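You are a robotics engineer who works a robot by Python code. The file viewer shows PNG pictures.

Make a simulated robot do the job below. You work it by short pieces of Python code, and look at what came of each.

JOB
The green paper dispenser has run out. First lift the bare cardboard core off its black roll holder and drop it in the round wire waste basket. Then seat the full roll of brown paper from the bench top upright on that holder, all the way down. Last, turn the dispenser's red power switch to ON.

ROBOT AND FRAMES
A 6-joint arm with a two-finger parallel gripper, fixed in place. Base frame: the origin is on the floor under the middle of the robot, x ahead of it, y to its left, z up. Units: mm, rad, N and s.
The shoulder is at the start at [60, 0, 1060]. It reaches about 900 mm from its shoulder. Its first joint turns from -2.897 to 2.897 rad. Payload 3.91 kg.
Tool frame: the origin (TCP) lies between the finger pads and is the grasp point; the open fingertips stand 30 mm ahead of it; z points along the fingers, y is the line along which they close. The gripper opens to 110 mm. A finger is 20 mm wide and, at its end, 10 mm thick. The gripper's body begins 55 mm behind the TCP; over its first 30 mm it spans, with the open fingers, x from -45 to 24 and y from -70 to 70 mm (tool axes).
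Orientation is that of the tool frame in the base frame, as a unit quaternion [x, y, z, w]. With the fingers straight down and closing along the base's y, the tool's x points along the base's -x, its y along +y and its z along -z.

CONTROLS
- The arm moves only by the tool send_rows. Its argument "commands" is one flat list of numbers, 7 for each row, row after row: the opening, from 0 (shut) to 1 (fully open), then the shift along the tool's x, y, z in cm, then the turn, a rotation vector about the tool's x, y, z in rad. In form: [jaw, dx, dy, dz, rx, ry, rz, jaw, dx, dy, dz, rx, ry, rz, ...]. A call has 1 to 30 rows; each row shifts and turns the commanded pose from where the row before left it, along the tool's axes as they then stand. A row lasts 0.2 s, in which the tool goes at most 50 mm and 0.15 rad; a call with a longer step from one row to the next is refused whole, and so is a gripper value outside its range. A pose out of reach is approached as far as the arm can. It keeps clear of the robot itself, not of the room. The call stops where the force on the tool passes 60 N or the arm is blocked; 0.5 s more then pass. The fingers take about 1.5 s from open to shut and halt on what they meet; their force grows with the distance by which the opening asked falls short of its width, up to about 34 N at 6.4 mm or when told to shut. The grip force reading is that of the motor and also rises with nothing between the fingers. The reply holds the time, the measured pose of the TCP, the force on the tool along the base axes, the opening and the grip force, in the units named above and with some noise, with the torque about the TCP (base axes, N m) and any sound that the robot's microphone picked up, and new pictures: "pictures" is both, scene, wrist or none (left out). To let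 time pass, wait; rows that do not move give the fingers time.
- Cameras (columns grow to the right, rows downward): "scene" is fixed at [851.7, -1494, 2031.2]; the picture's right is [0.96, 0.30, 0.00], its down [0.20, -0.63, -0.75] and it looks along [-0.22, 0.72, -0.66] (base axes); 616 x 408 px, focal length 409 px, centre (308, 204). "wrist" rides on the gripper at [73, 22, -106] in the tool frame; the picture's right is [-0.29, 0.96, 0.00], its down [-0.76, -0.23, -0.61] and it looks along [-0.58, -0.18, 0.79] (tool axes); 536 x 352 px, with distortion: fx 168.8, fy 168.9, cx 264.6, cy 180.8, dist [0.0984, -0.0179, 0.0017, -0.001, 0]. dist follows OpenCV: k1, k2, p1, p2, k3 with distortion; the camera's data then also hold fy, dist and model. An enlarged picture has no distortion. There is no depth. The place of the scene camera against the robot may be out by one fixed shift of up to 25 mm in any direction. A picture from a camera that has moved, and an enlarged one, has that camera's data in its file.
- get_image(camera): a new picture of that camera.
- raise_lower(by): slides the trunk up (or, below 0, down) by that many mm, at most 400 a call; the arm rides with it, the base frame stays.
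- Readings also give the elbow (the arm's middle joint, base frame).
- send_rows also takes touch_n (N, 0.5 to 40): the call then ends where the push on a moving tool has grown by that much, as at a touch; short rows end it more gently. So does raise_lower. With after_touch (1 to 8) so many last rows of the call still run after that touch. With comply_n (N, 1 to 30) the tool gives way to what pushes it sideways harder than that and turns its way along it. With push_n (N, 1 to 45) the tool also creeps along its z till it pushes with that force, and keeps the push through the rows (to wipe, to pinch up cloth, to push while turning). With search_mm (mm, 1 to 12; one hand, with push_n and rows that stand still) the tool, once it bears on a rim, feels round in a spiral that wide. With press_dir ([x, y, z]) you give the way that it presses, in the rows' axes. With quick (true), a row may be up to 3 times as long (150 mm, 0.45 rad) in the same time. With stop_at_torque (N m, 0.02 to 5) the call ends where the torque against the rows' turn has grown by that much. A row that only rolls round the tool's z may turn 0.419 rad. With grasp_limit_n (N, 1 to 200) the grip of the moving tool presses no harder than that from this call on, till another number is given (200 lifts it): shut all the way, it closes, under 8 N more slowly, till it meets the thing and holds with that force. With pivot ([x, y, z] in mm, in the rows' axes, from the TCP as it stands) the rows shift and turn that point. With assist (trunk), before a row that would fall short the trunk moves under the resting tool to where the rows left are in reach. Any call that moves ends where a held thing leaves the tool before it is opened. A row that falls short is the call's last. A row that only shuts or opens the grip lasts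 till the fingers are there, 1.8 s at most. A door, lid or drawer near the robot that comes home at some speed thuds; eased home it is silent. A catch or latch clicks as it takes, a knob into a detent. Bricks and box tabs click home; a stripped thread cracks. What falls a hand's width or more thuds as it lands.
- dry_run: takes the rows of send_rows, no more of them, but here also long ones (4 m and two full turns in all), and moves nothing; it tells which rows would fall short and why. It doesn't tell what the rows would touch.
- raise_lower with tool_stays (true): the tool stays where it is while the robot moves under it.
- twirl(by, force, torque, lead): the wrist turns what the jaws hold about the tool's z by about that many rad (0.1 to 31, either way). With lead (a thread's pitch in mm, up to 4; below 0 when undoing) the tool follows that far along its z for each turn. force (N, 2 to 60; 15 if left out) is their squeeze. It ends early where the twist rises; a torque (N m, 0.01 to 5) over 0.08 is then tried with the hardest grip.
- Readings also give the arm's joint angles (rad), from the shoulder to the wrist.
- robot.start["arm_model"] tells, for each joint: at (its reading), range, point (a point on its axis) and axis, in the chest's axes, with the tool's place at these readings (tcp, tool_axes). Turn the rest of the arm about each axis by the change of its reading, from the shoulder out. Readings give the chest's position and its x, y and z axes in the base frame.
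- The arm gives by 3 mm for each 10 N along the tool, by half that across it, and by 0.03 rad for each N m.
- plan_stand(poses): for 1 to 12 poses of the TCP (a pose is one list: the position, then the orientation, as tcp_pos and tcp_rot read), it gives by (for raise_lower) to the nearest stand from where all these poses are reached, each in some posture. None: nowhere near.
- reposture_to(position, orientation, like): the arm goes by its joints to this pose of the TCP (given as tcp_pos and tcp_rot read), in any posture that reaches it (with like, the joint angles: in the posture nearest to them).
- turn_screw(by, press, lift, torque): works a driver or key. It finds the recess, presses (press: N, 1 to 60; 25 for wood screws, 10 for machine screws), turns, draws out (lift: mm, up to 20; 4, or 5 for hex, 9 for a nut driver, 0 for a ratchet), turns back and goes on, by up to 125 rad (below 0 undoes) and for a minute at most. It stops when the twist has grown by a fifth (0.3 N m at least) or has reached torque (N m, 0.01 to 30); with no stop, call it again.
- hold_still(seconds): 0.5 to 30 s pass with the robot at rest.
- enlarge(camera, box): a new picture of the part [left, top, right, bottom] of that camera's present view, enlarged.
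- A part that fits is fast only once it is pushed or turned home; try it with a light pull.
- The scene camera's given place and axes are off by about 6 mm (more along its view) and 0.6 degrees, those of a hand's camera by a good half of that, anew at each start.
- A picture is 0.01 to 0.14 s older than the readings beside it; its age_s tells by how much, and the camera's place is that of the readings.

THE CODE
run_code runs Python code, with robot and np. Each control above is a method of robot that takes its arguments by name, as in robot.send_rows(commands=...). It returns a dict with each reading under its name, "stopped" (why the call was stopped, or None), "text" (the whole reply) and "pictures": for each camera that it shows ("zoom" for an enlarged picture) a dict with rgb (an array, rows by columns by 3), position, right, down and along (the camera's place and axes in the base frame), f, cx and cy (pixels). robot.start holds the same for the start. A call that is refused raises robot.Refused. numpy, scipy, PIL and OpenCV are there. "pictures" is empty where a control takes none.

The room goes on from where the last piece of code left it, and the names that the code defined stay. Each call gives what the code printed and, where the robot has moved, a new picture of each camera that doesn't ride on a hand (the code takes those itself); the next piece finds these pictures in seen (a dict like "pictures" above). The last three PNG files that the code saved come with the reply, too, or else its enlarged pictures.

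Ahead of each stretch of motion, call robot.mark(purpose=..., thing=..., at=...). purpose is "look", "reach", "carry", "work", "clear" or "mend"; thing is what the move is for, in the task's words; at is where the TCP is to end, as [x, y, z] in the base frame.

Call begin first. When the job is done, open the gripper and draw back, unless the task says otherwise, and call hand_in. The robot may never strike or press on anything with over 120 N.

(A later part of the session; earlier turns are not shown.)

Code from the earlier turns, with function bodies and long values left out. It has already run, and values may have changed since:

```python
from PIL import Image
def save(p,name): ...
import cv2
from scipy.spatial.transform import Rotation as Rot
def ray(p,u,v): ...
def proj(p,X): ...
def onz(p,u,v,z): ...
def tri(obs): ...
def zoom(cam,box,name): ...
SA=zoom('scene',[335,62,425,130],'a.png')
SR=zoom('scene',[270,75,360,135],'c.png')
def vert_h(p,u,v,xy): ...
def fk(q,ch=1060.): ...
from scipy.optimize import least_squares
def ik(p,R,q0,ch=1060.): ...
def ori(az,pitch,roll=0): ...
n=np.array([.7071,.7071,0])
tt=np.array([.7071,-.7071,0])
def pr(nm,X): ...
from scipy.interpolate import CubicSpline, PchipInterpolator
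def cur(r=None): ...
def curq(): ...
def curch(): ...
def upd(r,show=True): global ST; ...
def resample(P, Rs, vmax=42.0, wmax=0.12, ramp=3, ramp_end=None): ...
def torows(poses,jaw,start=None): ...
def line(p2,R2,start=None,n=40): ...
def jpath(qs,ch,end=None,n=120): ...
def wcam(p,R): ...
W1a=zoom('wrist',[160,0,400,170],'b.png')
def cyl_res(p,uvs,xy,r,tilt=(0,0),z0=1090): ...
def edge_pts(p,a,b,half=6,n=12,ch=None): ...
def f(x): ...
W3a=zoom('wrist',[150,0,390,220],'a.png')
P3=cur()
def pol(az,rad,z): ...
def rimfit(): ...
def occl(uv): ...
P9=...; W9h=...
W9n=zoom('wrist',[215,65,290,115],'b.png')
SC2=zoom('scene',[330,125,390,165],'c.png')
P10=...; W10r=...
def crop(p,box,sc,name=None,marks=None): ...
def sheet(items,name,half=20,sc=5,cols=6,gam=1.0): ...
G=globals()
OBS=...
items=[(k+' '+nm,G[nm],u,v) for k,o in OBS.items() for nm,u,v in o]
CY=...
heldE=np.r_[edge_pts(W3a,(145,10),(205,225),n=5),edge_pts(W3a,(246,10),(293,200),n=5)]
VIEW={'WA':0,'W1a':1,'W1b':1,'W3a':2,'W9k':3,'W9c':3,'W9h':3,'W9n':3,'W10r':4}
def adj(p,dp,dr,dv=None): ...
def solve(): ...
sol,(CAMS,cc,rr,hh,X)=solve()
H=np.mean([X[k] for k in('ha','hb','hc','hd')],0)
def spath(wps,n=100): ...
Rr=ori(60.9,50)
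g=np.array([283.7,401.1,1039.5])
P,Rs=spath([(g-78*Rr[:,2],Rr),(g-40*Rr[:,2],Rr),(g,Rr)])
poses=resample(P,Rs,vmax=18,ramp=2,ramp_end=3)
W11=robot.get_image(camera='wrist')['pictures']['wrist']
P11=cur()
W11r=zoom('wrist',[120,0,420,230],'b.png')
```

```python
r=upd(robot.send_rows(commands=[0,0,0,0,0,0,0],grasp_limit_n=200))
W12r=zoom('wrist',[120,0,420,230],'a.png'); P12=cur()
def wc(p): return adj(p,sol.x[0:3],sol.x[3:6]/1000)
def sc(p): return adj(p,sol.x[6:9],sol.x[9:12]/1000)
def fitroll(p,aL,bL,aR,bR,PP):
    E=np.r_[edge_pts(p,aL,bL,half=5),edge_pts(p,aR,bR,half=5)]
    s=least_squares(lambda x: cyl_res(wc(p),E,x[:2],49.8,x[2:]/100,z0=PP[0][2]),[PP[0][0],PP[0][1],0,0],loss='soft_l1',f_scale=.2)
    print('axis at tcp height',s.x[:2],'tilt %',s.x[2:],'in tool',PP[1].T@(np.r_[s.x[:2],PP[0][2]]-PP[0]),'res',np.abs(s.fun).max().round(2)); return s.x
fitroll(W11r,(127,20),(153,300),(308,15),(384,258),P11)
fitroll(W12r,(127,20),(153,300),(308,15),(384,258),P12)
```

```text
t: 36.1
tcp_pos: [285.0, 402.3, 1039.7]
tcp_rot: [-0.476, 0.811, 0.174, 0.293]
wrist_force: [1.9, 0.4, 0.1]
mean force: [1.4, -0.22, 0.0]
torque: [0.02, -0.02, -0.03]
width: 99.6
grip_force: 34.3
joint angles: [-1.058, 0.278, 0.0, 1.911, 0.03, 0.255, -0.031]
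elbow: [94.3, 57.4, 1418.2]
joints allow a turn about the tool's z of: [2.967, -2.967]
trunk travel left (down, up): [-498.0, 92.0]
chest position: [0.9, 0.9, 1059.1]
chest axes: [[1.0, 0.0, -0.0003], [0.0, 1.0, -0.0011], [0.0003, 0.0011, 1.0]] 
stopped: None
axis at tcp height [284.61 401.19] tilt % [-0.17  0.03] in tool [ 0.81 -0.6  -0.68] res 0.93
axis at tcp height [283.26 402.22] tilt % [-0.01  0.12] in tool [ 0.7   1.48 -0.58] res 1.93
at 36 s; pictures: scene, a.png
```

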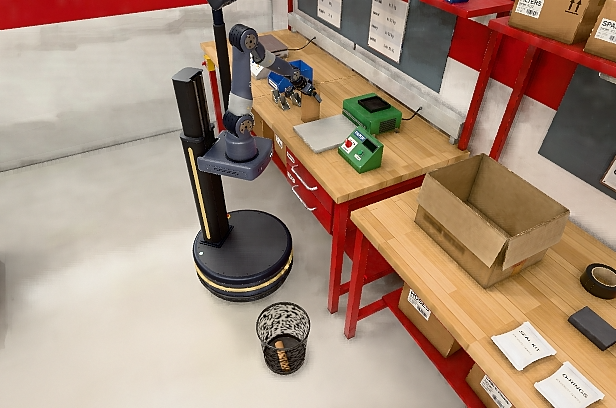

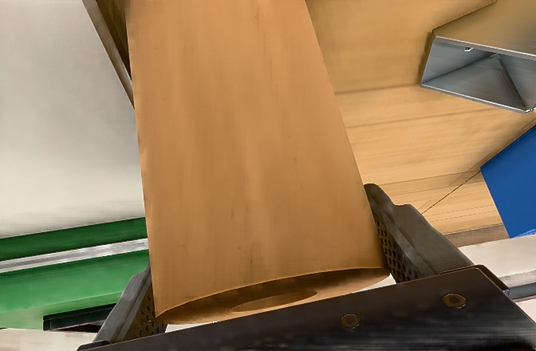

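```python
p,R=cur(); Rh=ori(40.4,50)
wps=[(p+[0,0,50],Rr),(np.array([300,406,1160.]),ori(59.4,50)),(np.array([400,432,1200.]),ori(51.8,50)),(np.array([550,460,1202.]),ori(43.2,50)),(np.array([609.5,467.6,1176.]),Rh)]
P,Rs=spath(wps,200)
poses=resample(P,Rs,vmax=32,ramp=3,ramp_end=4); print(len(poses))
for p_,R_ in poses: print(p_.round(),'front n',round(p_@n+50),'bottom',round(p_[2]-139))
rows=torows(poses,0)
d=robot.dry_run(commands=rows)['text']; print(d)
if 'every row' in d:
    robot.mark(purpose='carry',thing='full roll of brown paper to the black roll holder',at=[609,467,1145])
    r=upd(robot.send_rows(commands=rows)); P13=cur()
    W13=robot.get_image(camera='wrist')['pictures']['wrist']; save(W13,'a.png')
    W13r=zoom('wrist',[120,0,420,230],'b.png')
    SH1=zoom('scene',[335,57,425,125],'c.png')
```

```text
18
[ 285.  402. 1047.] front n 536 bottom 908
[ 285.  402. 1064.] front n 536 bottom 925
[ 285.  402. 1092.] front n 536 bottom 953
[ 288.  403. 1122.] front n 539 bottom 983
[ 296.  405. 1151.] front n 546 bottom 1012
[ 315.  410. 1174.] front n 562 bottom 1035
[ 341.  417. 1187.] front n 586 bottom 1048
[ 370.  425. 1196.] front n 612 bottom 1057
[ 399.  432. 1200.] front n 637 bottom 1061
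[ 429.  438. 1201.] front n 663 bottom 1062
[ 459.  444. 1201.] front n 688 bottom 1062
[ 489.  450. 1202.] front n 714 bottom 1063
[ 519.  455. 1202.] front n 739 bottom 1063
[ 549.  460. 1202.] front n 763 bottom 1063
[ 576.  464. 1195.] front n 785 bottom 1056
[ 594.  466. 1185.] front n 799 bottom 1046
[ 605.  467. 1179.] front n 808 bottom 1040
[ 610.  468. 1176.] front n 812 bottom 1037
every row is in reach
t: 40.6
tcp_pos: [609.2, 468.5, 1177.1]
tcp_rot: [-0.326, 0.881, 0.119, 0.322]
wrist_force: [-0.1, 0.4, -8.3]
torque: [-0.02, -0.01, 0.01]
width: 99.6
grip_force: 33.8
joint angles: [-0.703, 0.833, 0.0, 0.62, 0.003, 0.986, -0.003]
elbow: [250.9, 162.3, 1325.6]
joints allow a turn about the tool's z of: [2.967, -2.967]
trunk travel left (down, up): [-498.0, 92.0]
chest position: [0.7, 2.4, 1058.6]
chest axes: [[1.0, 0.0, -0.0013], [0.0, 1.0, -0.0017], [0.0013, 0.0017, 1.0]] 
stopped: None
at 41 s; pictures: scene, a.png, b.png, c.png
```

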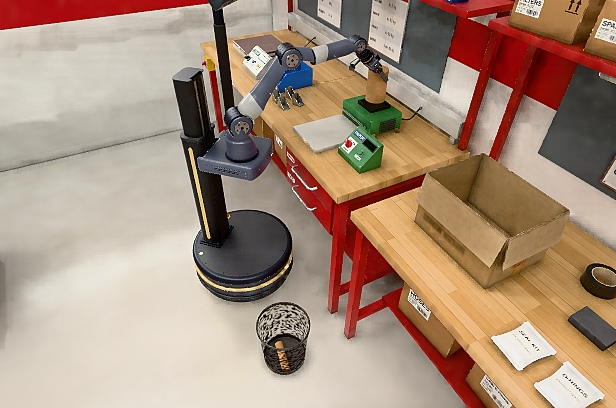

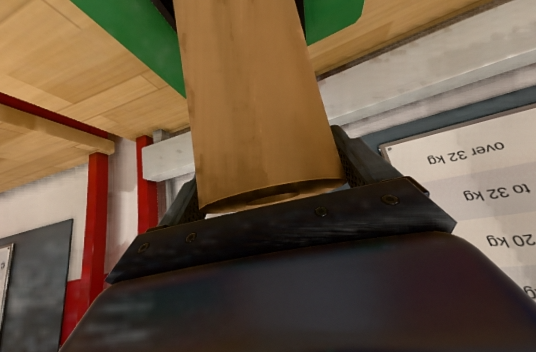

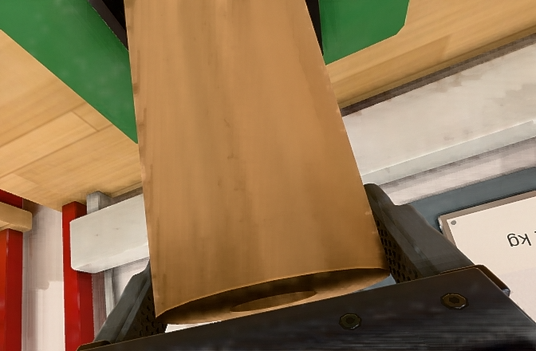

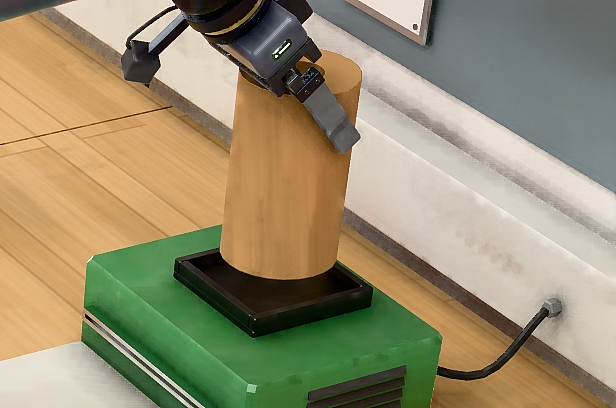

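```python
from PIL import ImageDraw
xr=fitroll(W13r,(127,20),(153,300),(308,15),(384,258),P13)
print('foot by wrist',xr[:2]-xr[2:]/100*139)
SH2=zoom('scene',[350,82,400,115],'b.png')
W13h=zoom('wrist',[140,0,340,70],'c.png')
Es=np.r_[edge_pts(SH1,(236,100),(220,240),half=4),edge_pts(SH1,(348,175),(337,250),half=4,n=8)]
Ew=np.r_[edge_pts(W13r,(127,20),(153,300),half=5),edge_pts(W13r,(308,15),(384,258),half=5)]
s=least_squares(lambda x: np.r_[cyl_res(wc(W13r),Ew,x[:2],49.8,x[2:]/100,z0=1038),cyl_res(sc(SH1),Es,x[:2],49.8,x[2:]/100,z0=1038)],[609,467,0,0],loss='soft_l1',f_scale=.3); print('foot both',s.x,s.fun[24:])
def overlay(p,c,polys,name,gam=0.7,k=2):
    im=Image.fromarray((255*(p['rgb']/255.)**gam).astype(np.uint8)); im=im.resize((im.width*k,im.height*k),Image.BICUBIC); d=ImageDraw.Draw(im)
    for Pp,col in polys:
        uv=(proj(c,Pp)+0.5)*k-0.5
        for a in uv: d.ellipse([a[0]-1,a[1]-1,a[0]+1,a[1]+1],fill=col)
    im.save(name)
def square(c,h,z,nn=12):
    C=[c[:2]+h*(a*n[:2]+b*tt[:2]) for a,b in((-1,-1),(-1,1),(1,1),(1,-1),(-1,-1))]
    return np.array([np.r_[C[i]+(C[i+1]-C[i])*f,z] for i in range(4) for f in np.linspace(0,1,nn)])
def circ(c,r_,z,nn=48): a=np.linspace(0,2*np.pi,nn); return np.c_[c[0]+r_*np.cos(a),c[1]+r_*np.sin(a),np.full(nn,z)]
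polys=[(square(H,61,1018.4),(0,255,255)),(square(H,54,1018.4),(255,255,0)),(circ(s.x,49.8,1038),(255,0,0))]
overlay(SH2,sc(SH2),polys,'b.png'); overlay(W13h,wc(W13h),polys,'c.png'); overlay(W9h,wc(W9h),polys[:2],'a.png')
```

```text
axis at tcp height [608.85 468.6 ] tilt % [-0.26  0.31] in tool [ 0.16  0.3  -0.13] res 1.82
foot by wrist [609.2  468.16]
foot both [610.   468.46  -0.51   0.26] [-0.23 -0.14 -0.24 -0.56  0.16 -0.16 -0.48  0.04 -0.07 -0.39  0.14  0.03
  0.07  0.21 -0.06  1.75  0.01 -1.31  0.09  0.23]
at 41 s; pictures: b.png, c.png, a.png
```

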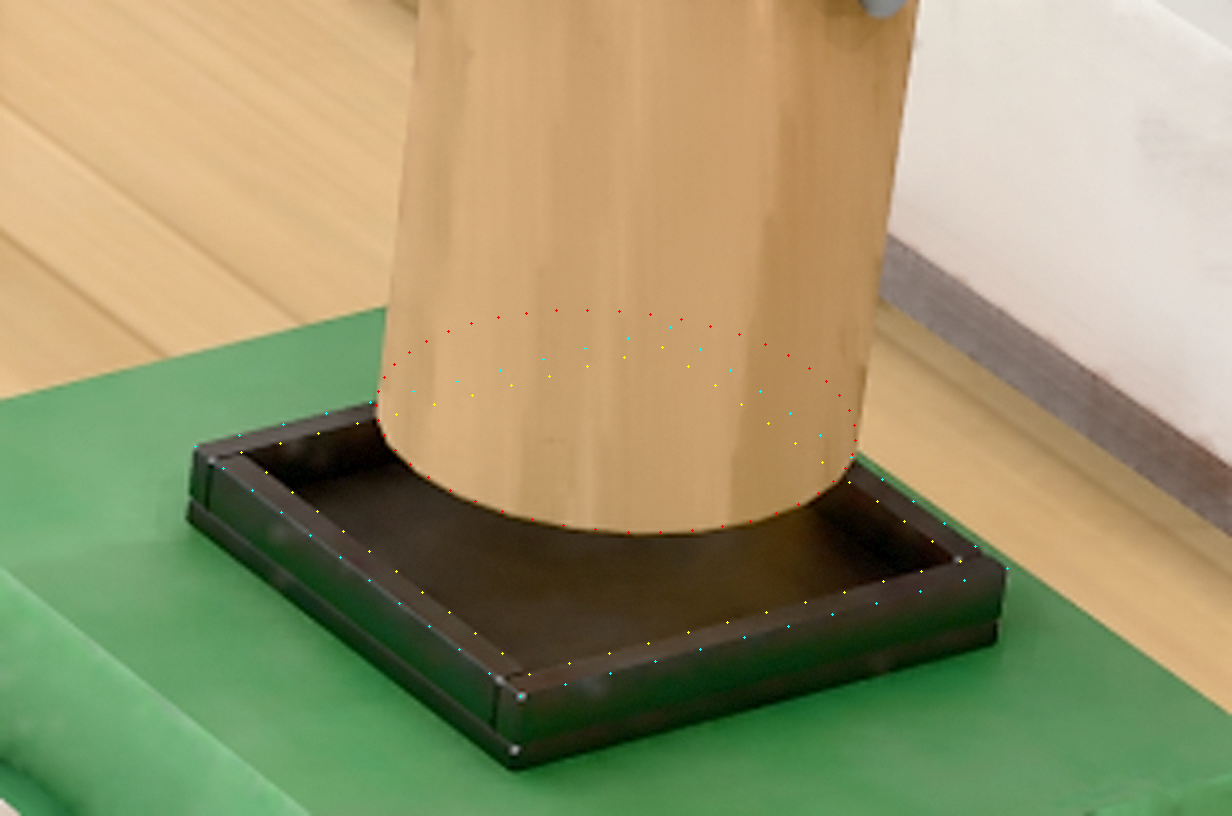

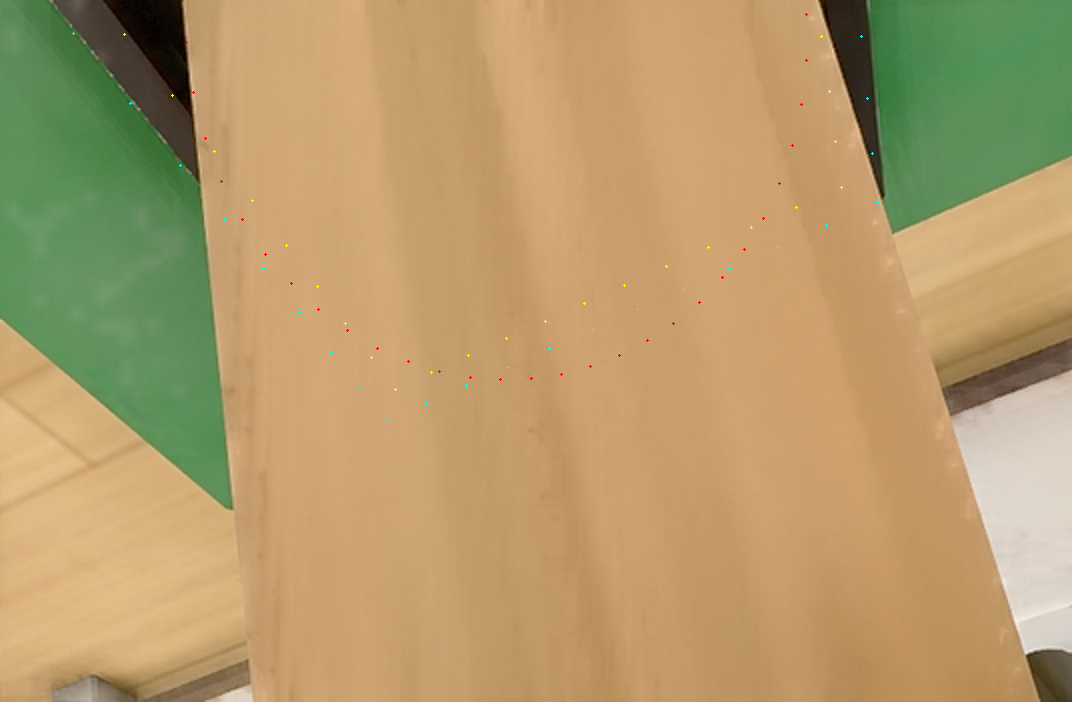

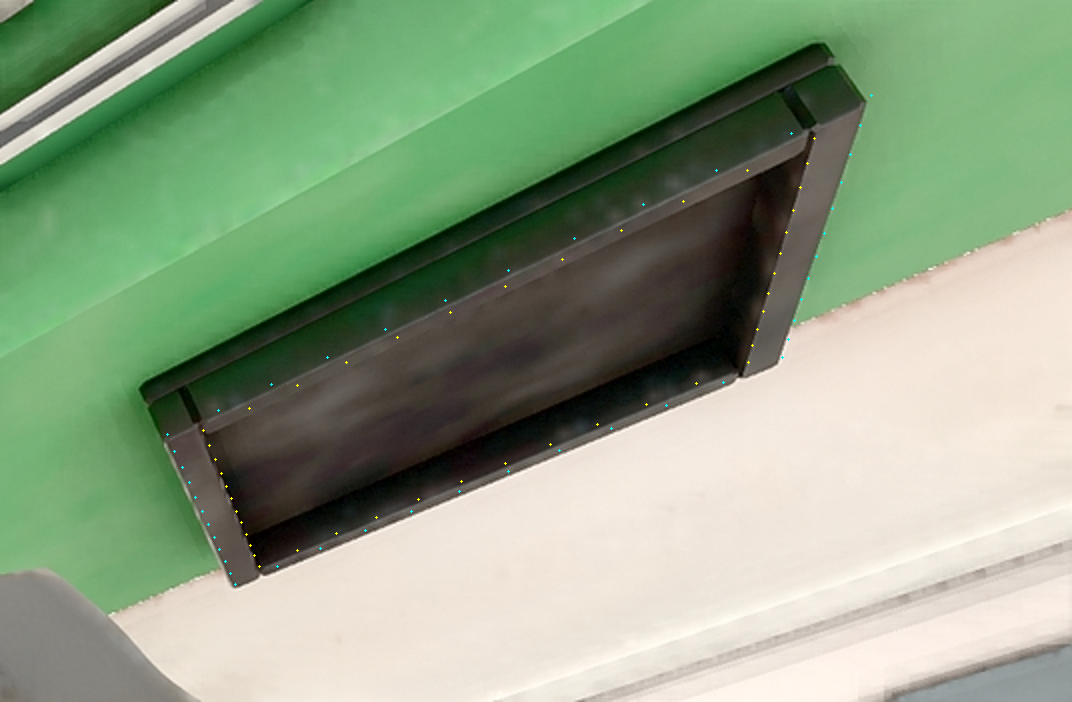

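```python
p,R=cur()
poses=[(p+np.array([-1.2,-0.7,0])*min(1,(i+1)/3)+[0,0,-z],R) for i,z in enumerate([5,10,15,20,24,27,29.5,31.5,33.5,35,36.5,38])]
robot.mark(purpose='carry',thing='full roll of brown paper into the black roll holder',at=[608,468,1145])
r=upd(robot.send_rows(commands=torows(poses,0),touch_n=6))
SH3=zoom('scene',[350,82,400,115],'a.png')
W14r=zoom('wrist',[120,0,420,230],'b.png'); P14=cur()
xr=fitroll(W14r,(127,20),(153,300),(308,15),(384,258),P14)
```

```text
t: 43.2
tcp_pos: [606.5, 465.8, 1146.5]
tcp_rot: [-0.326, 0.881, 0.12, 0.321]
wrist_force: [1.1, -0.3, -4.4]
torque: [0.07, 0.05, 0.03]
width: 99.6
grip_force: 34.6
joint angles: [-0.703, 0.826, 0.0, 0.724, 0.005, 0.89, -0.003]
elbow: [249.8, 162.1, 1327.6]
joints allow a turn about the tool's z of: [2.967, -2.967]
trunk travel left (down, up): [-499.0, 91.0]
chest position: [0.7, 2.3, 1058.6]
chest axes: [[1.0, 0.0, -0.0012], [0.0, 1.0, -0.0016], [0.0012, 0.0016, 1.0]]
stopped in row 11: the force on the tool changed by as much as was asked; the commanded pose now lies on the row's line, as far along as the tool got 
stopped: stopped in row 11: the force on the tool changed by as much as was asked; the commanded pose now lies on the row's line, as far along as the tool got
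axis at tcp height [607.63 466.24] tilt % [-0.1   0.38] in tool [-0.88 -0.4   0.74] res 1.73
at 43 s; pictures: scene, a.png, b.png
```

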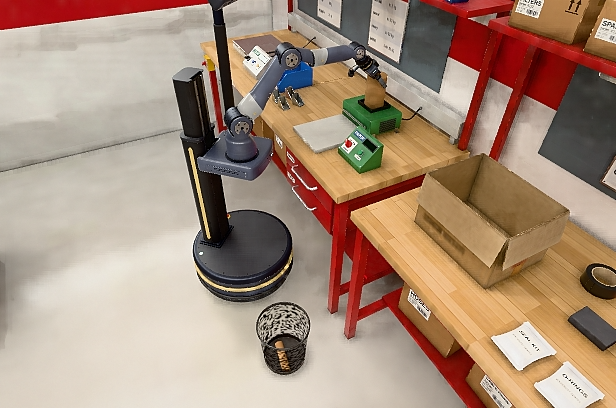

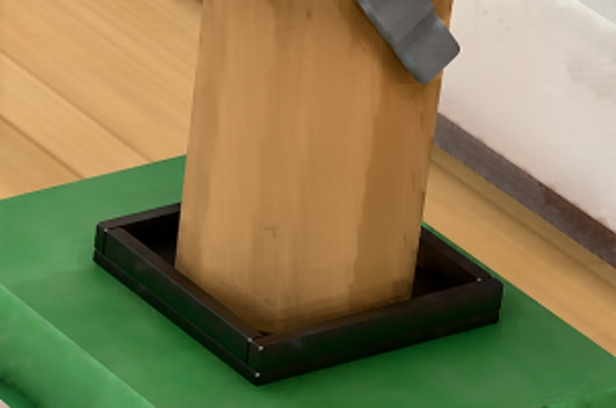

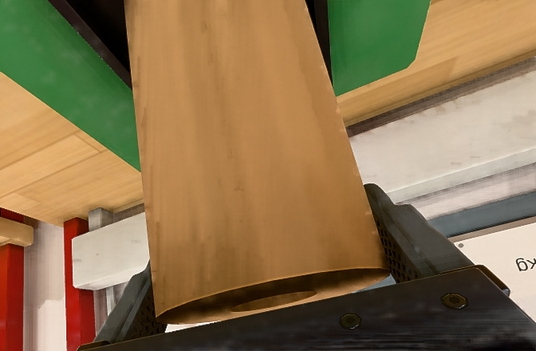

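```python
S4=np.array([X[k] for k in('sTL','sBL','sTR','sBR')]); 
ur=(X['sTR']+X['sBR']-X['sTL']-X['sBL']); ur/=np.linalg.norm(ur)
uu=(X['sTL']+X['sTR']-X['sBL']-X['sBR']); uu-=ur*(uu@ur); uu/=np.linalg.norm(uu); N=np.cross(ur,uu); print(ur,uu,N)
O=(X['pTL']+X['pBR'])/2; PB=np.c_[ur,uu,N]
print({k:(X[k]-O)@PB for k in('pTL','pTR','pBR','sTL','sBL','btn')})
dv=sol.x[12+18:18+18]; c9=adj(W9n,sol.x[0:3],sol.x[3:6]/1000,np.r_[dv[:3],dv[3:]/1000]); cs=sc(SC2)
def onp(c,u,v,h):
    o,d=ray(c,u,v); t=((O+h*N-o)@N)/(d@N); return (o+t*d-O)@PB
for a,b in (((277,221),(169,146)),((227,214),(165.5,167))):
    Y,e=tri([(c9,*a),(cs,*b)]); print('mark',(Y-O)@PB,e); h=((Y-O)@PB)[2]
for uv in [(160,173),(290,197),(278,244),(151,215)]: print('top',onp(c9,*uv,h))
print('OFF',onp(c9,365,203,0),'ON',onp(c9,266,287,0))
for hh_ in (0,4,8):
    print(hh_,[onp(c9,*uv,hh_)[:2] for uv in [(250,103),(326,180),(195,152),(275,259),(300,125)]])
def toW(a): return O+np.atleast_2d(a)@PB.T
Image.fromarray(W9n['rgb']).resize((1072,702),Image.BICUBIC).save('a.png')
Image.fromarray(SC2['rgb'][100:300,90:310]).resize((880,800),Image.BICUBIC).save('b.png')
```

```text
[ 0.71 -0.71  0.  ] [0.52 0.53 0.67] [-0.47 -0.47  0.74]
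{'pTL': array([-33.14,  33.07,   0.01]), 'pTR': array([32.93, 33.27,  0.22]), 'pBR': array([ 33.14, -33.07,  -0.01]), 'sTL': array([-36.01,  83.48,   0.99]), 'sBL': array([-36.17, -38.13,   0.61]), 'btn': array([90.42,  7.08, 11.78])}
mark [-10.8   10.47  29.37] [0.4, 0.4]
mark [-2.37  2.38 30.51] [0.3, 0.3]
top [  5.1  -13.16  30.51]
top [-17.27   9.15  30.51]
top [-8.24 14.68 30.51]
top [13.53 -8.4  30.51]
OFF [-17.69  19.68  -0.  ] ON [17.22 19.12  0.  ]
0 [array([ -8.31, -13.94]), array([-12.89,   9.93]), array([ 10.87, -15.14]), array([10.44, 15.53]), array([-15.41,  -2.86])]
4 [array([-10.14, -13.41]), array([-14.66,  10.15]), array([  8.78, -14.59]), array([ 8.36, 15.67]), array([-17.15,  -2.48])]
8 [array([-11.97, -12.88]), array([-16.44,  10.37]), array([  6.69, -14.05]), array([ 6.28, 15.82]), array([-18.89,  -2.09])]
at 43 s; pictures: a.png, b.png
```

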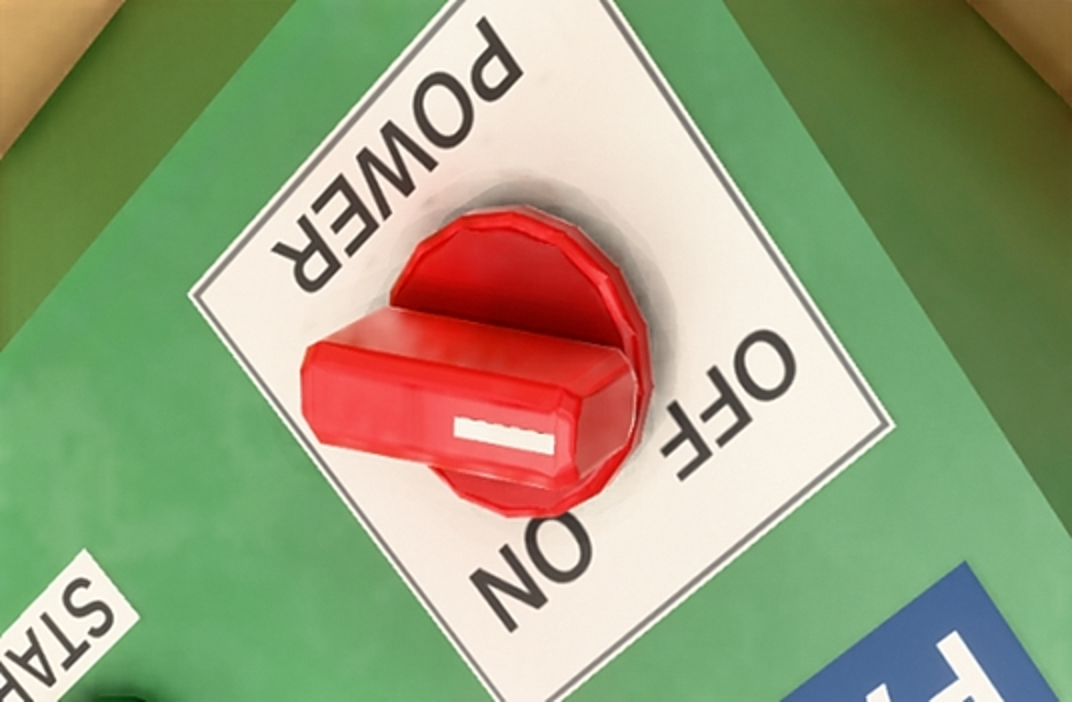

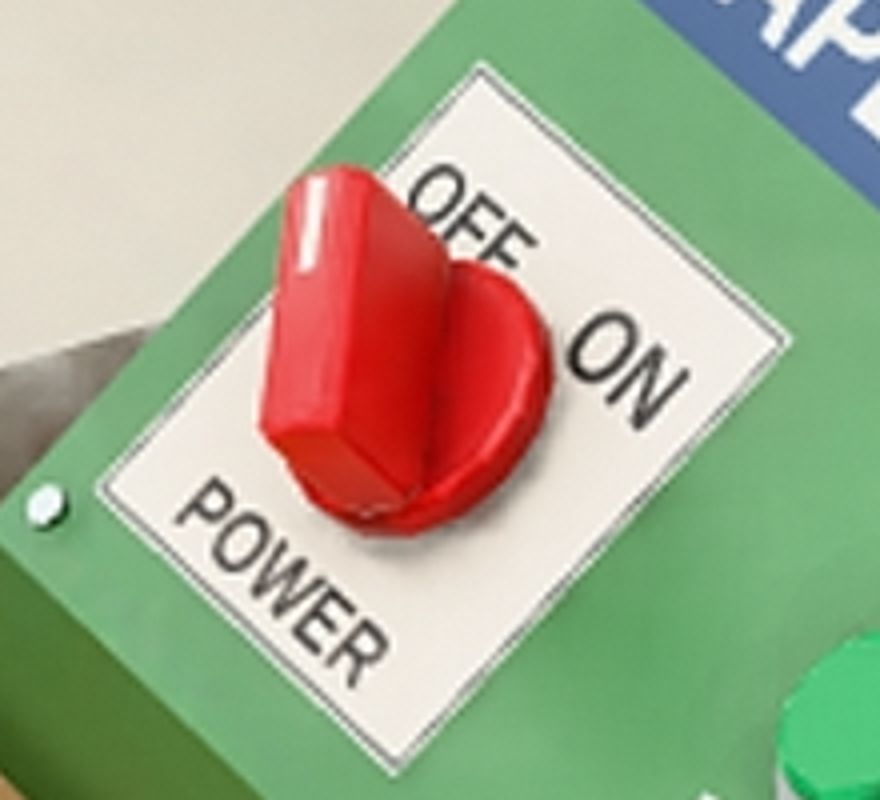

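```python
robot.mark(purpose='clear',thing='full roll of brown paper',at=[567,432,1208])
r=upd(robot.send_rows(commands=[1,0,0,0,0,0,0]))
p,R=cur()
Rk0=np.c_[-uu,-ur,-N]; Rk=Rk0@Rot.from_rotvec([0,0,-np.pi/4]).as_matrix(); print(np.linalg.det(Rk0),Rk[:,1]@PB)
pk=O+N*40.5; prek=O+N*85
wps=[(p-40*R[:,2],R),(p-82*R[:,2],R),(np.array([528,350,1222.]),ori(41.5,50,-8)),(np.array([508,200,1160.]),ori(44,48.5,-32)),(O+N*125,Rk),(prek,Rk)]
P,Rs=spath(wps,200)
poses=resample(P,Rs,vmax=38,ramp=3.5,ramp_end=4); print(len(poses))
jaw=np.interp(np.arange(len(poses)),[6,len(poses)-3],[1,0.36])
q=curq()
for (p_,R_),j in zip(poses,jaw):
    q,e=ik(p_,R_,q,curch())
    tips=[p_+R_@[x,y,30] for x in(-10,10) for y in(-55*j,55*j)]
    print(p_.round(),round(j,2),q,'tip z',round(min(t[2] for t in tips)),'r',round(min(np.linalg.norm(t[:2]-H[:2]) for t in tips)))
rows=torows(poses,jaw)
print(robot.dry_run(commands=rows)['text'])
SH4=zoom('scene',[335,57,425,125],'a.png')
```

```text
t: 43.9
tcp_pos: [606.0, 465.5, 1146.7]
tcp_rot: [-0.326, 0.881, 0.12, 0.321]
wrist_force: [0.0, 0.4, 0.0]
mean force: [0.56, 0.09, -1.91]
torque: [-0.02, 0.03, -0.01]
width: 110.1
grip_force: 0.0
joint angles: [-0.703, 0.826, 0.0, 0.724, 0.005, 0.89, -0.003]
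elbow: [249.8, 162.1, 1327.6]
joints allow a turn about the tool's z of: [2.967, -2.967]
trunk travel left (down, up): [-499.0, 91.0]
chest position: [0.3, 2.1, 1058.7]
chest axes: [[1.0, 0.0, -0.0008], [0.0, 1.0, -0.0014], [0.0008, 0.0014, 1.0]] 
stopped: None
1.0 [-0.71 -0.71  0.  ]
19
[ 603.  463. 1152.] 1.0 [-0.7   0.82  0.    0.72  0.01  0.9  -0.01] tip z 1123 r 55
[ 594.  455. 1165.] 1.0 [-0.7   0.78  0.    0.76  0.01  0.91 -0.01] tip z 1136 r 55
[ 581.  444. 1187.] 1.0 [-0.7   0.72  0.    0.79  0.01  0.93 -0.01] tip z 1157 r 55
[ 563.  427. 1211.] 1.0 [-0.7   0.63  0.    0.85  0.01  0.95 -0.01] tip z 1182 r 64
[ 545.  397. 1218.] 1.0 [-0.68  0.53  0.    0.99  0.03  0.93 -0.09] tip z 1187 r 82
[ 532.  364. 1222.] 1.0 [-0.64  0.44  0.    1.1   0.07  0.9  -0.21] tip z 1188 r 107
[ 524.  330. 1220.] 1.0 [-0.58  0.37  0.    1.21  0.12  0.87 -0.38] tip z 1184 r 136
[ 518.  296. 1211.] 0.94 [-0.52  0.31  0.    1.32  0.19  0.83 -0.58] tip z 1172 r 167
[ 514.  264. 1196.] 0.87 [-0.45  0.26  0.    1.42  0.27  0.79 -0.81] tip z 1156 r 198
[ 511.  233. 1179.] 0.81 [-0.38  0.23  0.    1.51  0.37  0.75 -1.04] tip z 1137 r 229
[ 508.  202. 1161.] 0.74 [-0.3   0.21  0.    1.59  0.47  0.73 -1.28] tip z 1119 r 259
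[ 506.  171. 1145.] 0.68 [-0.21  0.2   0.    1.65  0.56  0.72 -1.5 ] tip z 1102 r 290
[ 505.  139. 1128.] 0.62 [-0.13  0.2   0.    1.71  0.66  0.72 -1.71] tip z 1086 r 319
[ 503.  109. 1109.] 0.55 [-0.04  0.22  0.    1.75  0.74  0.73 -1.92] tip z 1068 r 347
[ 502.   82. 1086.] 0.49 [ 0.04  0.25  0.    1.79  0.83  0.73 -2.12] tip z 1047 r 373
[ 502.   66. 1058.] 0.42 [ 0.09  0.3   0.    1.83  0.91  0.71 -2.29] tip z 1020 r 389
[ 510.   73. 1038.] 0.36 [ 0.07  0.36  0.    1.84  0.97  0.66 -2.35] tip z 1001 r 381
[ 518.   81. 1028.] 0.36 [ 0.04  0.39  0.    1.82  1.    0.63 -2.37] tip z 991 r 371
[ 521.   84. 1024.] 0.36 [ 0.03  0.41  0.    1.82  1.01  0.62 -2.37] tip z 987 r 367
every row is in reach
at 44 s; pictures: scene, a.png
```

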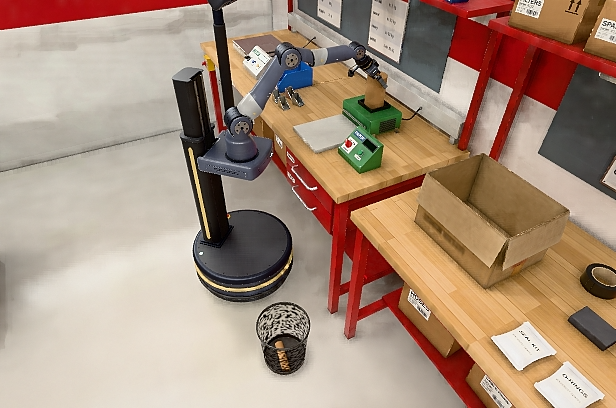

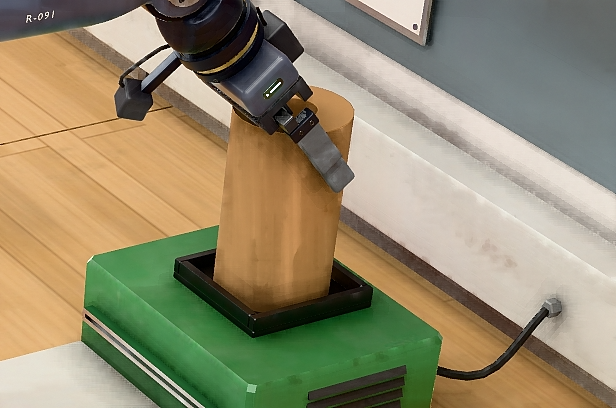

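```python
robot.mark(purpose='reach',thing='red power switch',at=list(pk))
r=upd(robot.send_rows(commands=rows)); P15=cur()
W15=robot.get_image(camera='wrist')['pictures']['wrist']; save(W15,'a.png')
W15k=zoom('wrist',[190,60,340,190],'b.png')
a=np.radians(135); b_=np.array([np.cos(a),np.sin(a)]); c_=np.array([-b_[1],b_[0]])
bar=np.array([np.r_[s_*b_*16+t_*c_*5.5,29.5] for s_ in np.linspace(-1,1,9) for t_ in(-1,1)])
plate=np.array([[s_*33,t_*33,0] for s_ in np.linspace(-1,1,9) for t_ in(-1,1)]+[[t_*33,s_*33,0] for s_ in np.linspace(-1,1,9) for t_ in(-1,1)])
overlay(W15k,wc(W15k),[(toW(bar),(0,255,255)),(toW(plate),(0,0,255))],'b.png',gam=1)
SH5=zoom('scene',[310,60,430,180],'c.png')
print('tcp in panel',(P15[0]-O)@PB, np.degrees(Rot.from_matrix(Rk.T@P15[1]).as_rotvec()))
```

```text
t: 48.1
tcp_pos: [519.6, 84.6, 1023.2]
tcp_rot: [-0.658, 0.661, -0.004, 0.361]
wrist_force: [0.4, 0.1, -0.1]
torque: [0.01, -0.01, 0.04]
width: 39.6
grip_force: 0.1
joint angles: [0.035, 0.4, 0.0, 1.836, 1.026, 0.606, -2.386]
elbow: [175.6, -3.5, 1407.5]
joints allow a turn about the tool's z of: [5.411, -0.524]
trunk travel left (down, up): [-499.0, 91.0]
chest position: [0.4, -0.5, 1059.1]
chest axes: [[1.0, 0.0, -0.0006], [0.0, 1.0, -0.0005], [0.0006, 0.0005, 1.0]] 
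stopped: None
tcp in panel [-0.96 -0.75 84.94] [0.56 0.17 0.21]
at 48 s; pictures: scene, a.png, b.png, c.png
```

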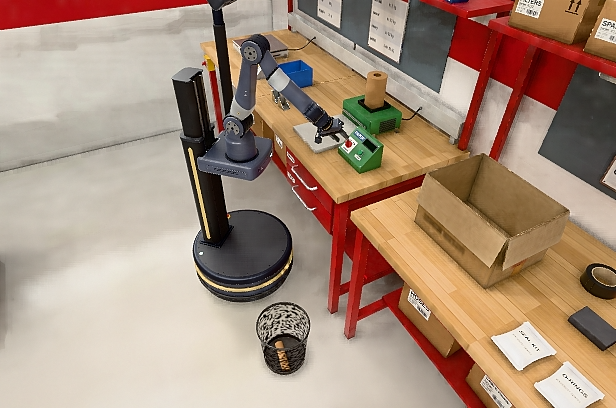

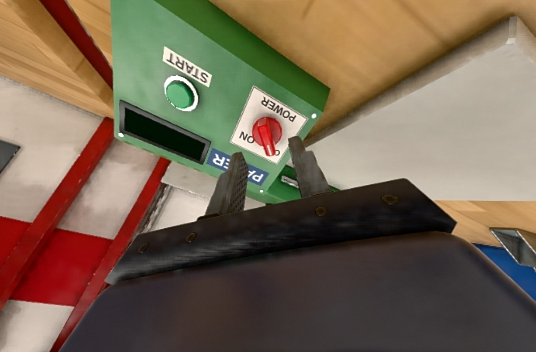

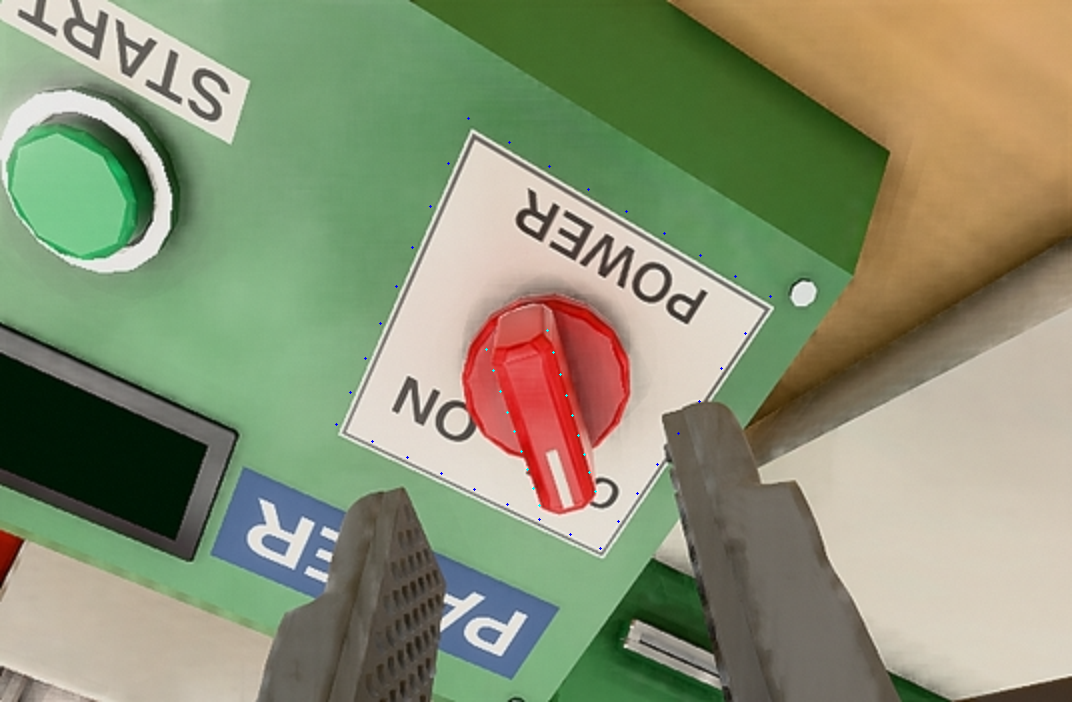

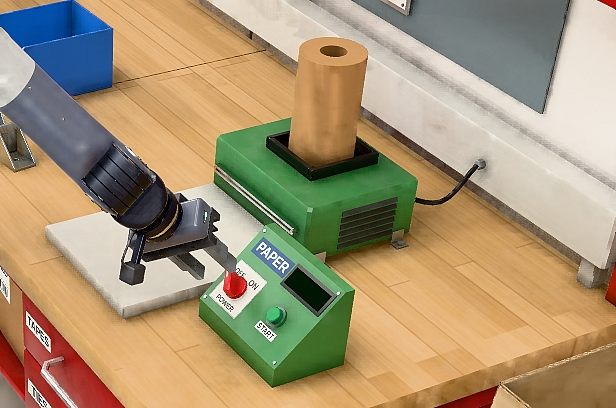

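```python
h2=lambda u,v:((u+.5)/2-.5,(v+.5)/2-.5)
VIEW['W15k']=5
for k,uv in dict(pBR=(472,129),pTR=(338,434),pTL=(603,558),sBL=(803,293),btn=(71,192)).items(): OBS[k].append(('W15k',*h2(*uv)))
OBS['pBL']=[('W15k',*h2(773,308)),('SC2',113.6,221.7),('W9c',241,85)]
sol,(CAMS,cc,rr,hh,X)=solve()
print('\nwrist',sol.x[:6],'scene',sol.x[6:12],'view',sol.x[12+30:18+30])
O2=np.mean([X[k] for k in('pTL','pTR','pBR','pBL')],0); print(O,O2,(O2-O)@PB)
print({k:(X[k]-O2)@PB for k in('pTL','pTR','pBR','pBL','sTL','sTR','sBL','sBR')})
# direct: plate centre seen from this pose only
c=wc(W15k); obj=np.array([[33,-33,0],[-33,-33,0],[33,33,0],[-33,33,0.]]); uv=np.array([h2(472,129),h2(773,308),h2(338,434),h2(603,558)])
s=least_squares(lambda x:(proj(c,toW(obj+x))-uv).ravel(),[0,0,0]); print('direct',s.x,s.fun)
```

```text
sTL SC2 [ 0.03 -0.05]; sTL W9k [-0.04 -0.05]; sBL SC2 [ 0.18 -0.69]; sBL W9c [-0.07 -0.38]; sBL W15k [-0.16 -0.42]; sTR SC2 [-0.01  0.01]; sTR W9c [0.03 0.03]; sBR SC [ 0.25 -0.09]; sBR W9k [-0.34 -0.17]; sBR WA [0.99 0.09]; pTL SC2 [ 0.05 -0.38]; pTL W9k [-0.07  0.06]; pTL W15k [ 0.12 -0.38]; pTR SC2 [0.03 0.23]; pTR W9k [-0.1   0.32]; pTR W15k [0.32 0.09]; pBR SC2 [-0.2  -0.21]; pBR W9k [ 0.32 -0.01]; pBR W15k [-0.19 -0.26]; btn SC2 [-0.72  1.18]; btn W9k [0.62 0.41]; btn WA [-0.7   0.67]; btn W15k [-0.03  0.45]; ha ST1 [ 0.32 -0.86]; ha W9h [-0.32 -0.59]; hb ST1 [0.17 0.27]; hb W9h [-0.03 -0.7 ]; hb WA [ 0.01 -0.29]; hc ST1 [0.59 0.67]; hc W9h [1.08 0.2 ]; hc W1b [ 0.33 -0.26]; hc W3a [-0.62  0.39]; hc WA [-0.14  0.27]; hd ST1 [-1.74 -0.13]; hd W9h [-0.15  0.75]; hd W1b [-0.06  0.34]; gl SA [ 0.05 -0.46]; gl WA [-0.64 -0.32]; gl W3a [0.52 0.15]; gl W1b [-0.21 -0.1 ]; hole SR [-0.75  0.55]; hole W10r [-0.31  0.53]; trayb SR [-0.21  0.32]; trayb WA [0.38 0.41]; pBL W15k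 [0.03 0.14]; pBL SC2 [ 0.46 -0.18]; pBL W9c [-0.54 -0.56]; 
 core W1a [ 0.07 -0.01 -0.08 -0.02 -0.1  -0.01 -0.03 -0.06 -0.09  0.03]

 core SA [-0.03 -0.06  0.13  0.31  0.2   0.07 -0.06  0.02]

 roll W10r [-0.02  0.19 -0.24 -0.04  0.    0.05 -0.08  0.07  0.06  0.05  0.05 -0.64]

 roll SR [ 0.22  0.51  0.42 -1.05  1.62  0.23  0.18 -0.07 -0.13  0.01]

wrist [-1.67  2.34  1.53 -1.36  0.58 -2.03] scene [ 3.43  3.62 19.18  1.27  3.1  -8.69] view [ 0.06 -0.08 -0.26 -0.61 -0.15  0.16]
[560.9  124.55 960.63] [559.45 124.74 962.45] [-1.16  0.57  1.95]
{'pTL': array([-32.9 ,  32.8 ,   0.04]), 'pTR': array([33.05, 32.96,  0.13]), 'pBR': array([ 33.  , -33.07,  -0.06]), 'pBL': array([-33.14, -32.7 ,  -0.1 ]), 'sTL': array([-35.75,  82.95,   0.85]), 'sTR': array([140.05,  83.12,   0.4 ]), 'sBL': array([-36.07, -38.04,   0.66]), 'sBR': array([139.4 , -38.28,   0.85])}
direct [-1.28  0.91  2.17] [-0.46  0.19  0.12 -0.52  0.4   0.27  0.03  0.07]
at 48 s; pictures: none, as the robot has not moved
```

```python
O=O2; pk=O+N*42
P,Rs=spath([(O+N*65,Rk),(pk,Rk)])
poses=resample(P,Rs,vmax=14,ramp=1.5,ramp_end=2.5)
robot.mark(purpose='reach',thing='red power switch',at=list(pk))
r=upd(robot.send_rows(commands=torows(poses,np.linspace(0.32,0.22,len(poses)))))
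print('tcp in panel',(cur()[0]-O)@PB)
W16k=zoom('wrist',[200,100,330,210],'a.png')
if r['stopped'] is None and np.linalg.norm(r['wrist_force'])<4:
    r=upd(robot.send_rows(commands=[0,0,0,0,0,0,0],grasp_limit_n=22))
    print('tcp in panel',(cur()[0]-O)@PB, np.degrees(Rot.from_matrix(Rk.T@cur()[1]).as_rotvec()))
W17k=zoom('wrist',[200,100,330,210],'b.png')
SC3=zoom('scene',[320,120,395,170],'c.png')
```

```text
t: 49.5
tcp_pos: [540.5, 104.8, 993.4]
tcp_rot: [0.663, -0.658, -0.004, -0.357]
wrist_force: [-0.7, 0.7, 0.3]
torque: [0.0, -0.02, -0.01]
width: 23.8
grip_force: 0.0
joint angles: [-0.016, 0.51, 0.0, 1.784, 1.093, 0.56, -2.44]
elbow: [211.3, 2.6, 1392.1]
joints allow a turn about the tool's z of: [5.411, -0.524]
trunk travel left (down, up): [-499.0, 91.0]
chest position: [0.6, -0.5, 1059.1]
chest axes: [[1.0, 0.0, -0.0007], [0.0, 1.0, -0.0005], [0.0007, 0.0005, 1.0]] 
stopped: None
tcp in panel [ 0.7  0.3 41.4]
t: 50.9
tcp_pos: [539.3, 105.3, 991.7]
tcp_rot: [-0.66, 0.66, 0.002, 0.359]
wrist_force: [-0.4, 3.0, 0.7]
mean force: [-0.64, 0.98, 0.17]
torque: [-0.01, -0.01, 0.0]
width: 10.9
grip_force: 17.0
joint angles: [-0.016, 0.508, 0.0, 1.789, 1.107, 0.555, -2.449]
elbow: [207.9, 1.6, 1393.2]
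joints allow a turn about the tool's z of: [5.411, -0.524]
trunk travel left (down, up): [-499.0, 91.0]
chest position: [0.5, -0.2, 1059.0]
chest axes: [[1.0, 0.0001, -0.0007], [-0.0001, 1.0, -0.0007], [0.0007, 0.0007, 1.0]] 
stopped: None
tcp in panel [-0.51 -1.2  40.47] [-0.13 -0.17  0.23]
at 51 s; pictures: scene, a.png, b.png, c.png
```

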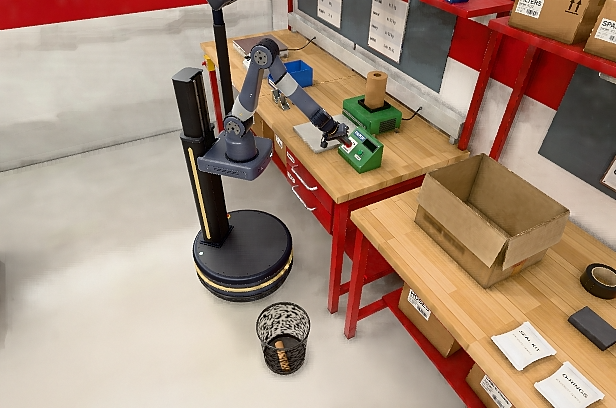

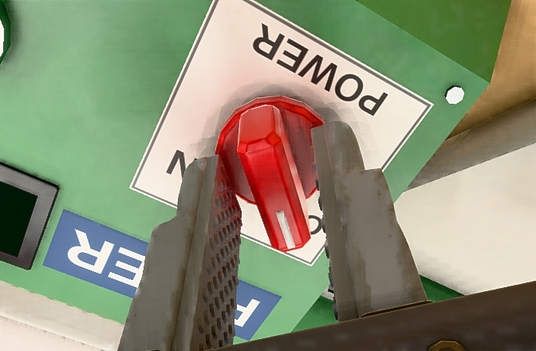

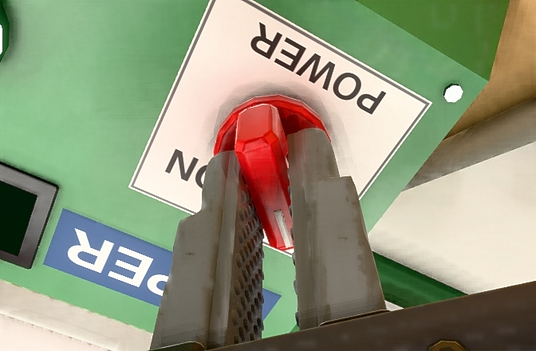

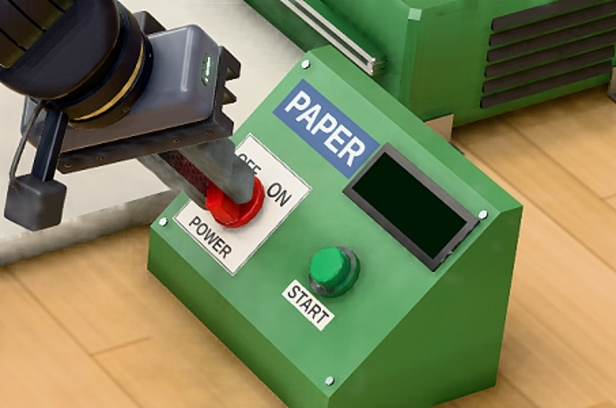

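```python
st=np.array([.06,.12,.16,.18,.18,.18,.18,.17,.14,.1,.06,.04]); st*=(np.pi/2)/st.sum()
rows=[float(x) for a in st for x in (0,0,0,0,0,0,a)]
print(robot.dry_run(commands=rows)['text'])
robot.mark(purpose='work',thing='red power switch',at=list(cur()[0]))
r=upd(robot.send_rows(commands=rows,stop_at_torque=0.7))
print('tcp in panel',(cur()[0]-O)@PB, np.degrees(Rot.from_matrix(Rk.T@cur()[1]).as_rotvec()))
W18k=zoom('wrist',[200,100,330,210],'a.png')
SC4=zoom('scene',[320,120,395,170],'b.png')
```

```text
every row is in reach
t: 53.7
tcp_pos: [540.1, 105.0, 992.9]
tcp_rot: [0.0, 0.934, 0.252, 0.253]
wrist_force: [1.7, -4.8, 0.6]
torque: [-0.16, -0.14, -0.18]
width: 10.9
grip_force: 20.3
joint angles: [-0.017, 0.508, 0.0, 1.787, 1.098, 0.55, -0.871]
elbow: [209.9, 2.4, 1390.1]
joints allow a turn about the tool's z of: [3.84, -2.094]
trunk travel left (down, up): [-499.0, 91.0]
chest position: [0.8, -1.0, 1059.1]
chest axes: [[1.0, -0.0001, -0.0009], [0.0001, 1.0, 0.0], [0.0009, 0.0, 1.0]]
heard: click 
stopped: None
tcp in panel [ 0.27 -0.14 41.13] [ 0.09  0.22 90.12]
at 54 s; pictures: scene, a.png, b.png
```

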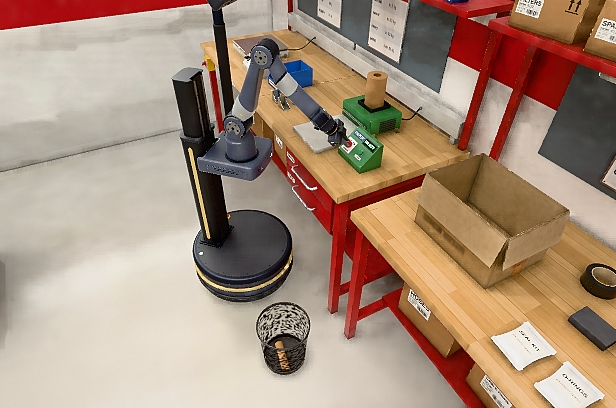

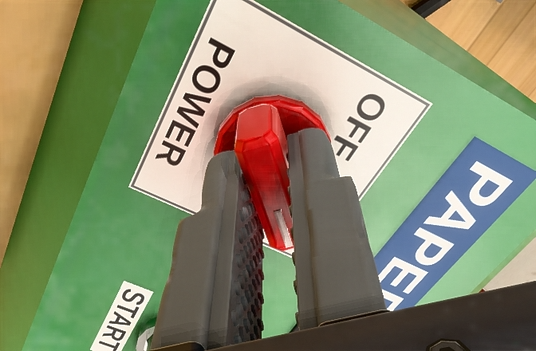

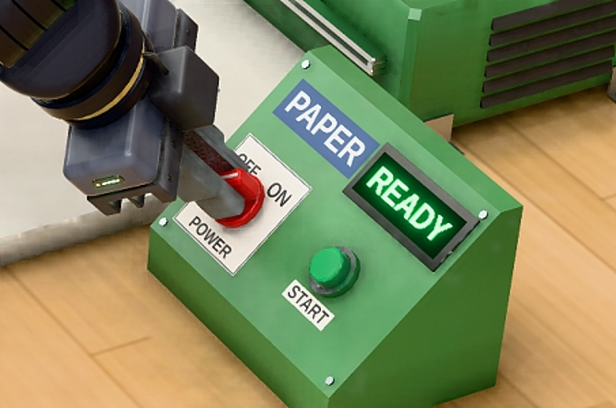

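```python
p,R=cur(); end=O+N*170+[0,0,40]
robot.mark(purpose='clear',thing='red power switch',at=list(end))
r=upd(robot.send_rows(commands=[0.3,0,0,0,0,0,0]),show=False); print(r['width'],r['wrist_force'],r['stopped'])
P,Rs=spath([(O+N*75,R),(O+N*120+[0,0,10],R),(end,R)])
poses=resample(P,Rs,vmax=32,ramp=2.5,ramp_end=2.5)
r=upd(robot.send_rows(commands=torows(poses,np.interp(np.arange(len(poses)),[0,len(poses)-2],[0.45,1]))))
SC5=zoom('scene',[320,120,395,170],'a.png')
SH6=zoom('scene',[335,57,425,125],'b.png')
SB5=zoom('scene',[220,280,350,390],'c.png')
Es=np.r_[edge_pts(SH6,(230,115),(214,265),half=5),edge_pts(SH6,(354,125),(331,280),half=5)]
s=least_squares(lambda x: cyl_res(sc(SH6),Es,H[:2]+x[0]*SH6['right'][:2],49.8,x[1]/100*SH6['right'][:2],z0=1006),[0,0],loss='soft_l1',f_scale=.3); print('roll side offset, tilt %',s.x)
print('roll top',vert_h(sc(SH6),292,107,H[:2]))
```

```text
32.8 [-0.1, 0.3, 0.7] None
t: 57.5
tcp_pos: [478.0, 44.0, 1130.3]
tcp_rot: [-0.002, 0.933, 0.254, 0.254]
wrist_force: [0.0, 0.9, -0.4]
torque: [-0.03, 0.01, 0.0]
width: 110.2
grip_force: 0.1
joint angles: [0.164, 0.134, 0.0, 1.782, 0.764, 0.904, -0.559]
elbow: [79.7, -2.1, 1422.6]
joints allow a turn about the tool's z of: [3.491, -2.443]
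trunk travel left (down, up): [-499.0, 91.0]
chest position: [0.1, -0.6, 1059.1]
chest axes: [[1.0, 0.0, -0.0003], [0.0, 1.0, -0.0004], [0.0003, 0.0004, 1.0]] 
stopped: None
roll side offset, tilt % [-3.24  0.17]
roll top [ 605.13  466.77 1167.84]
at 57 s; pictures: scene, a.png, b.png, c.png
```

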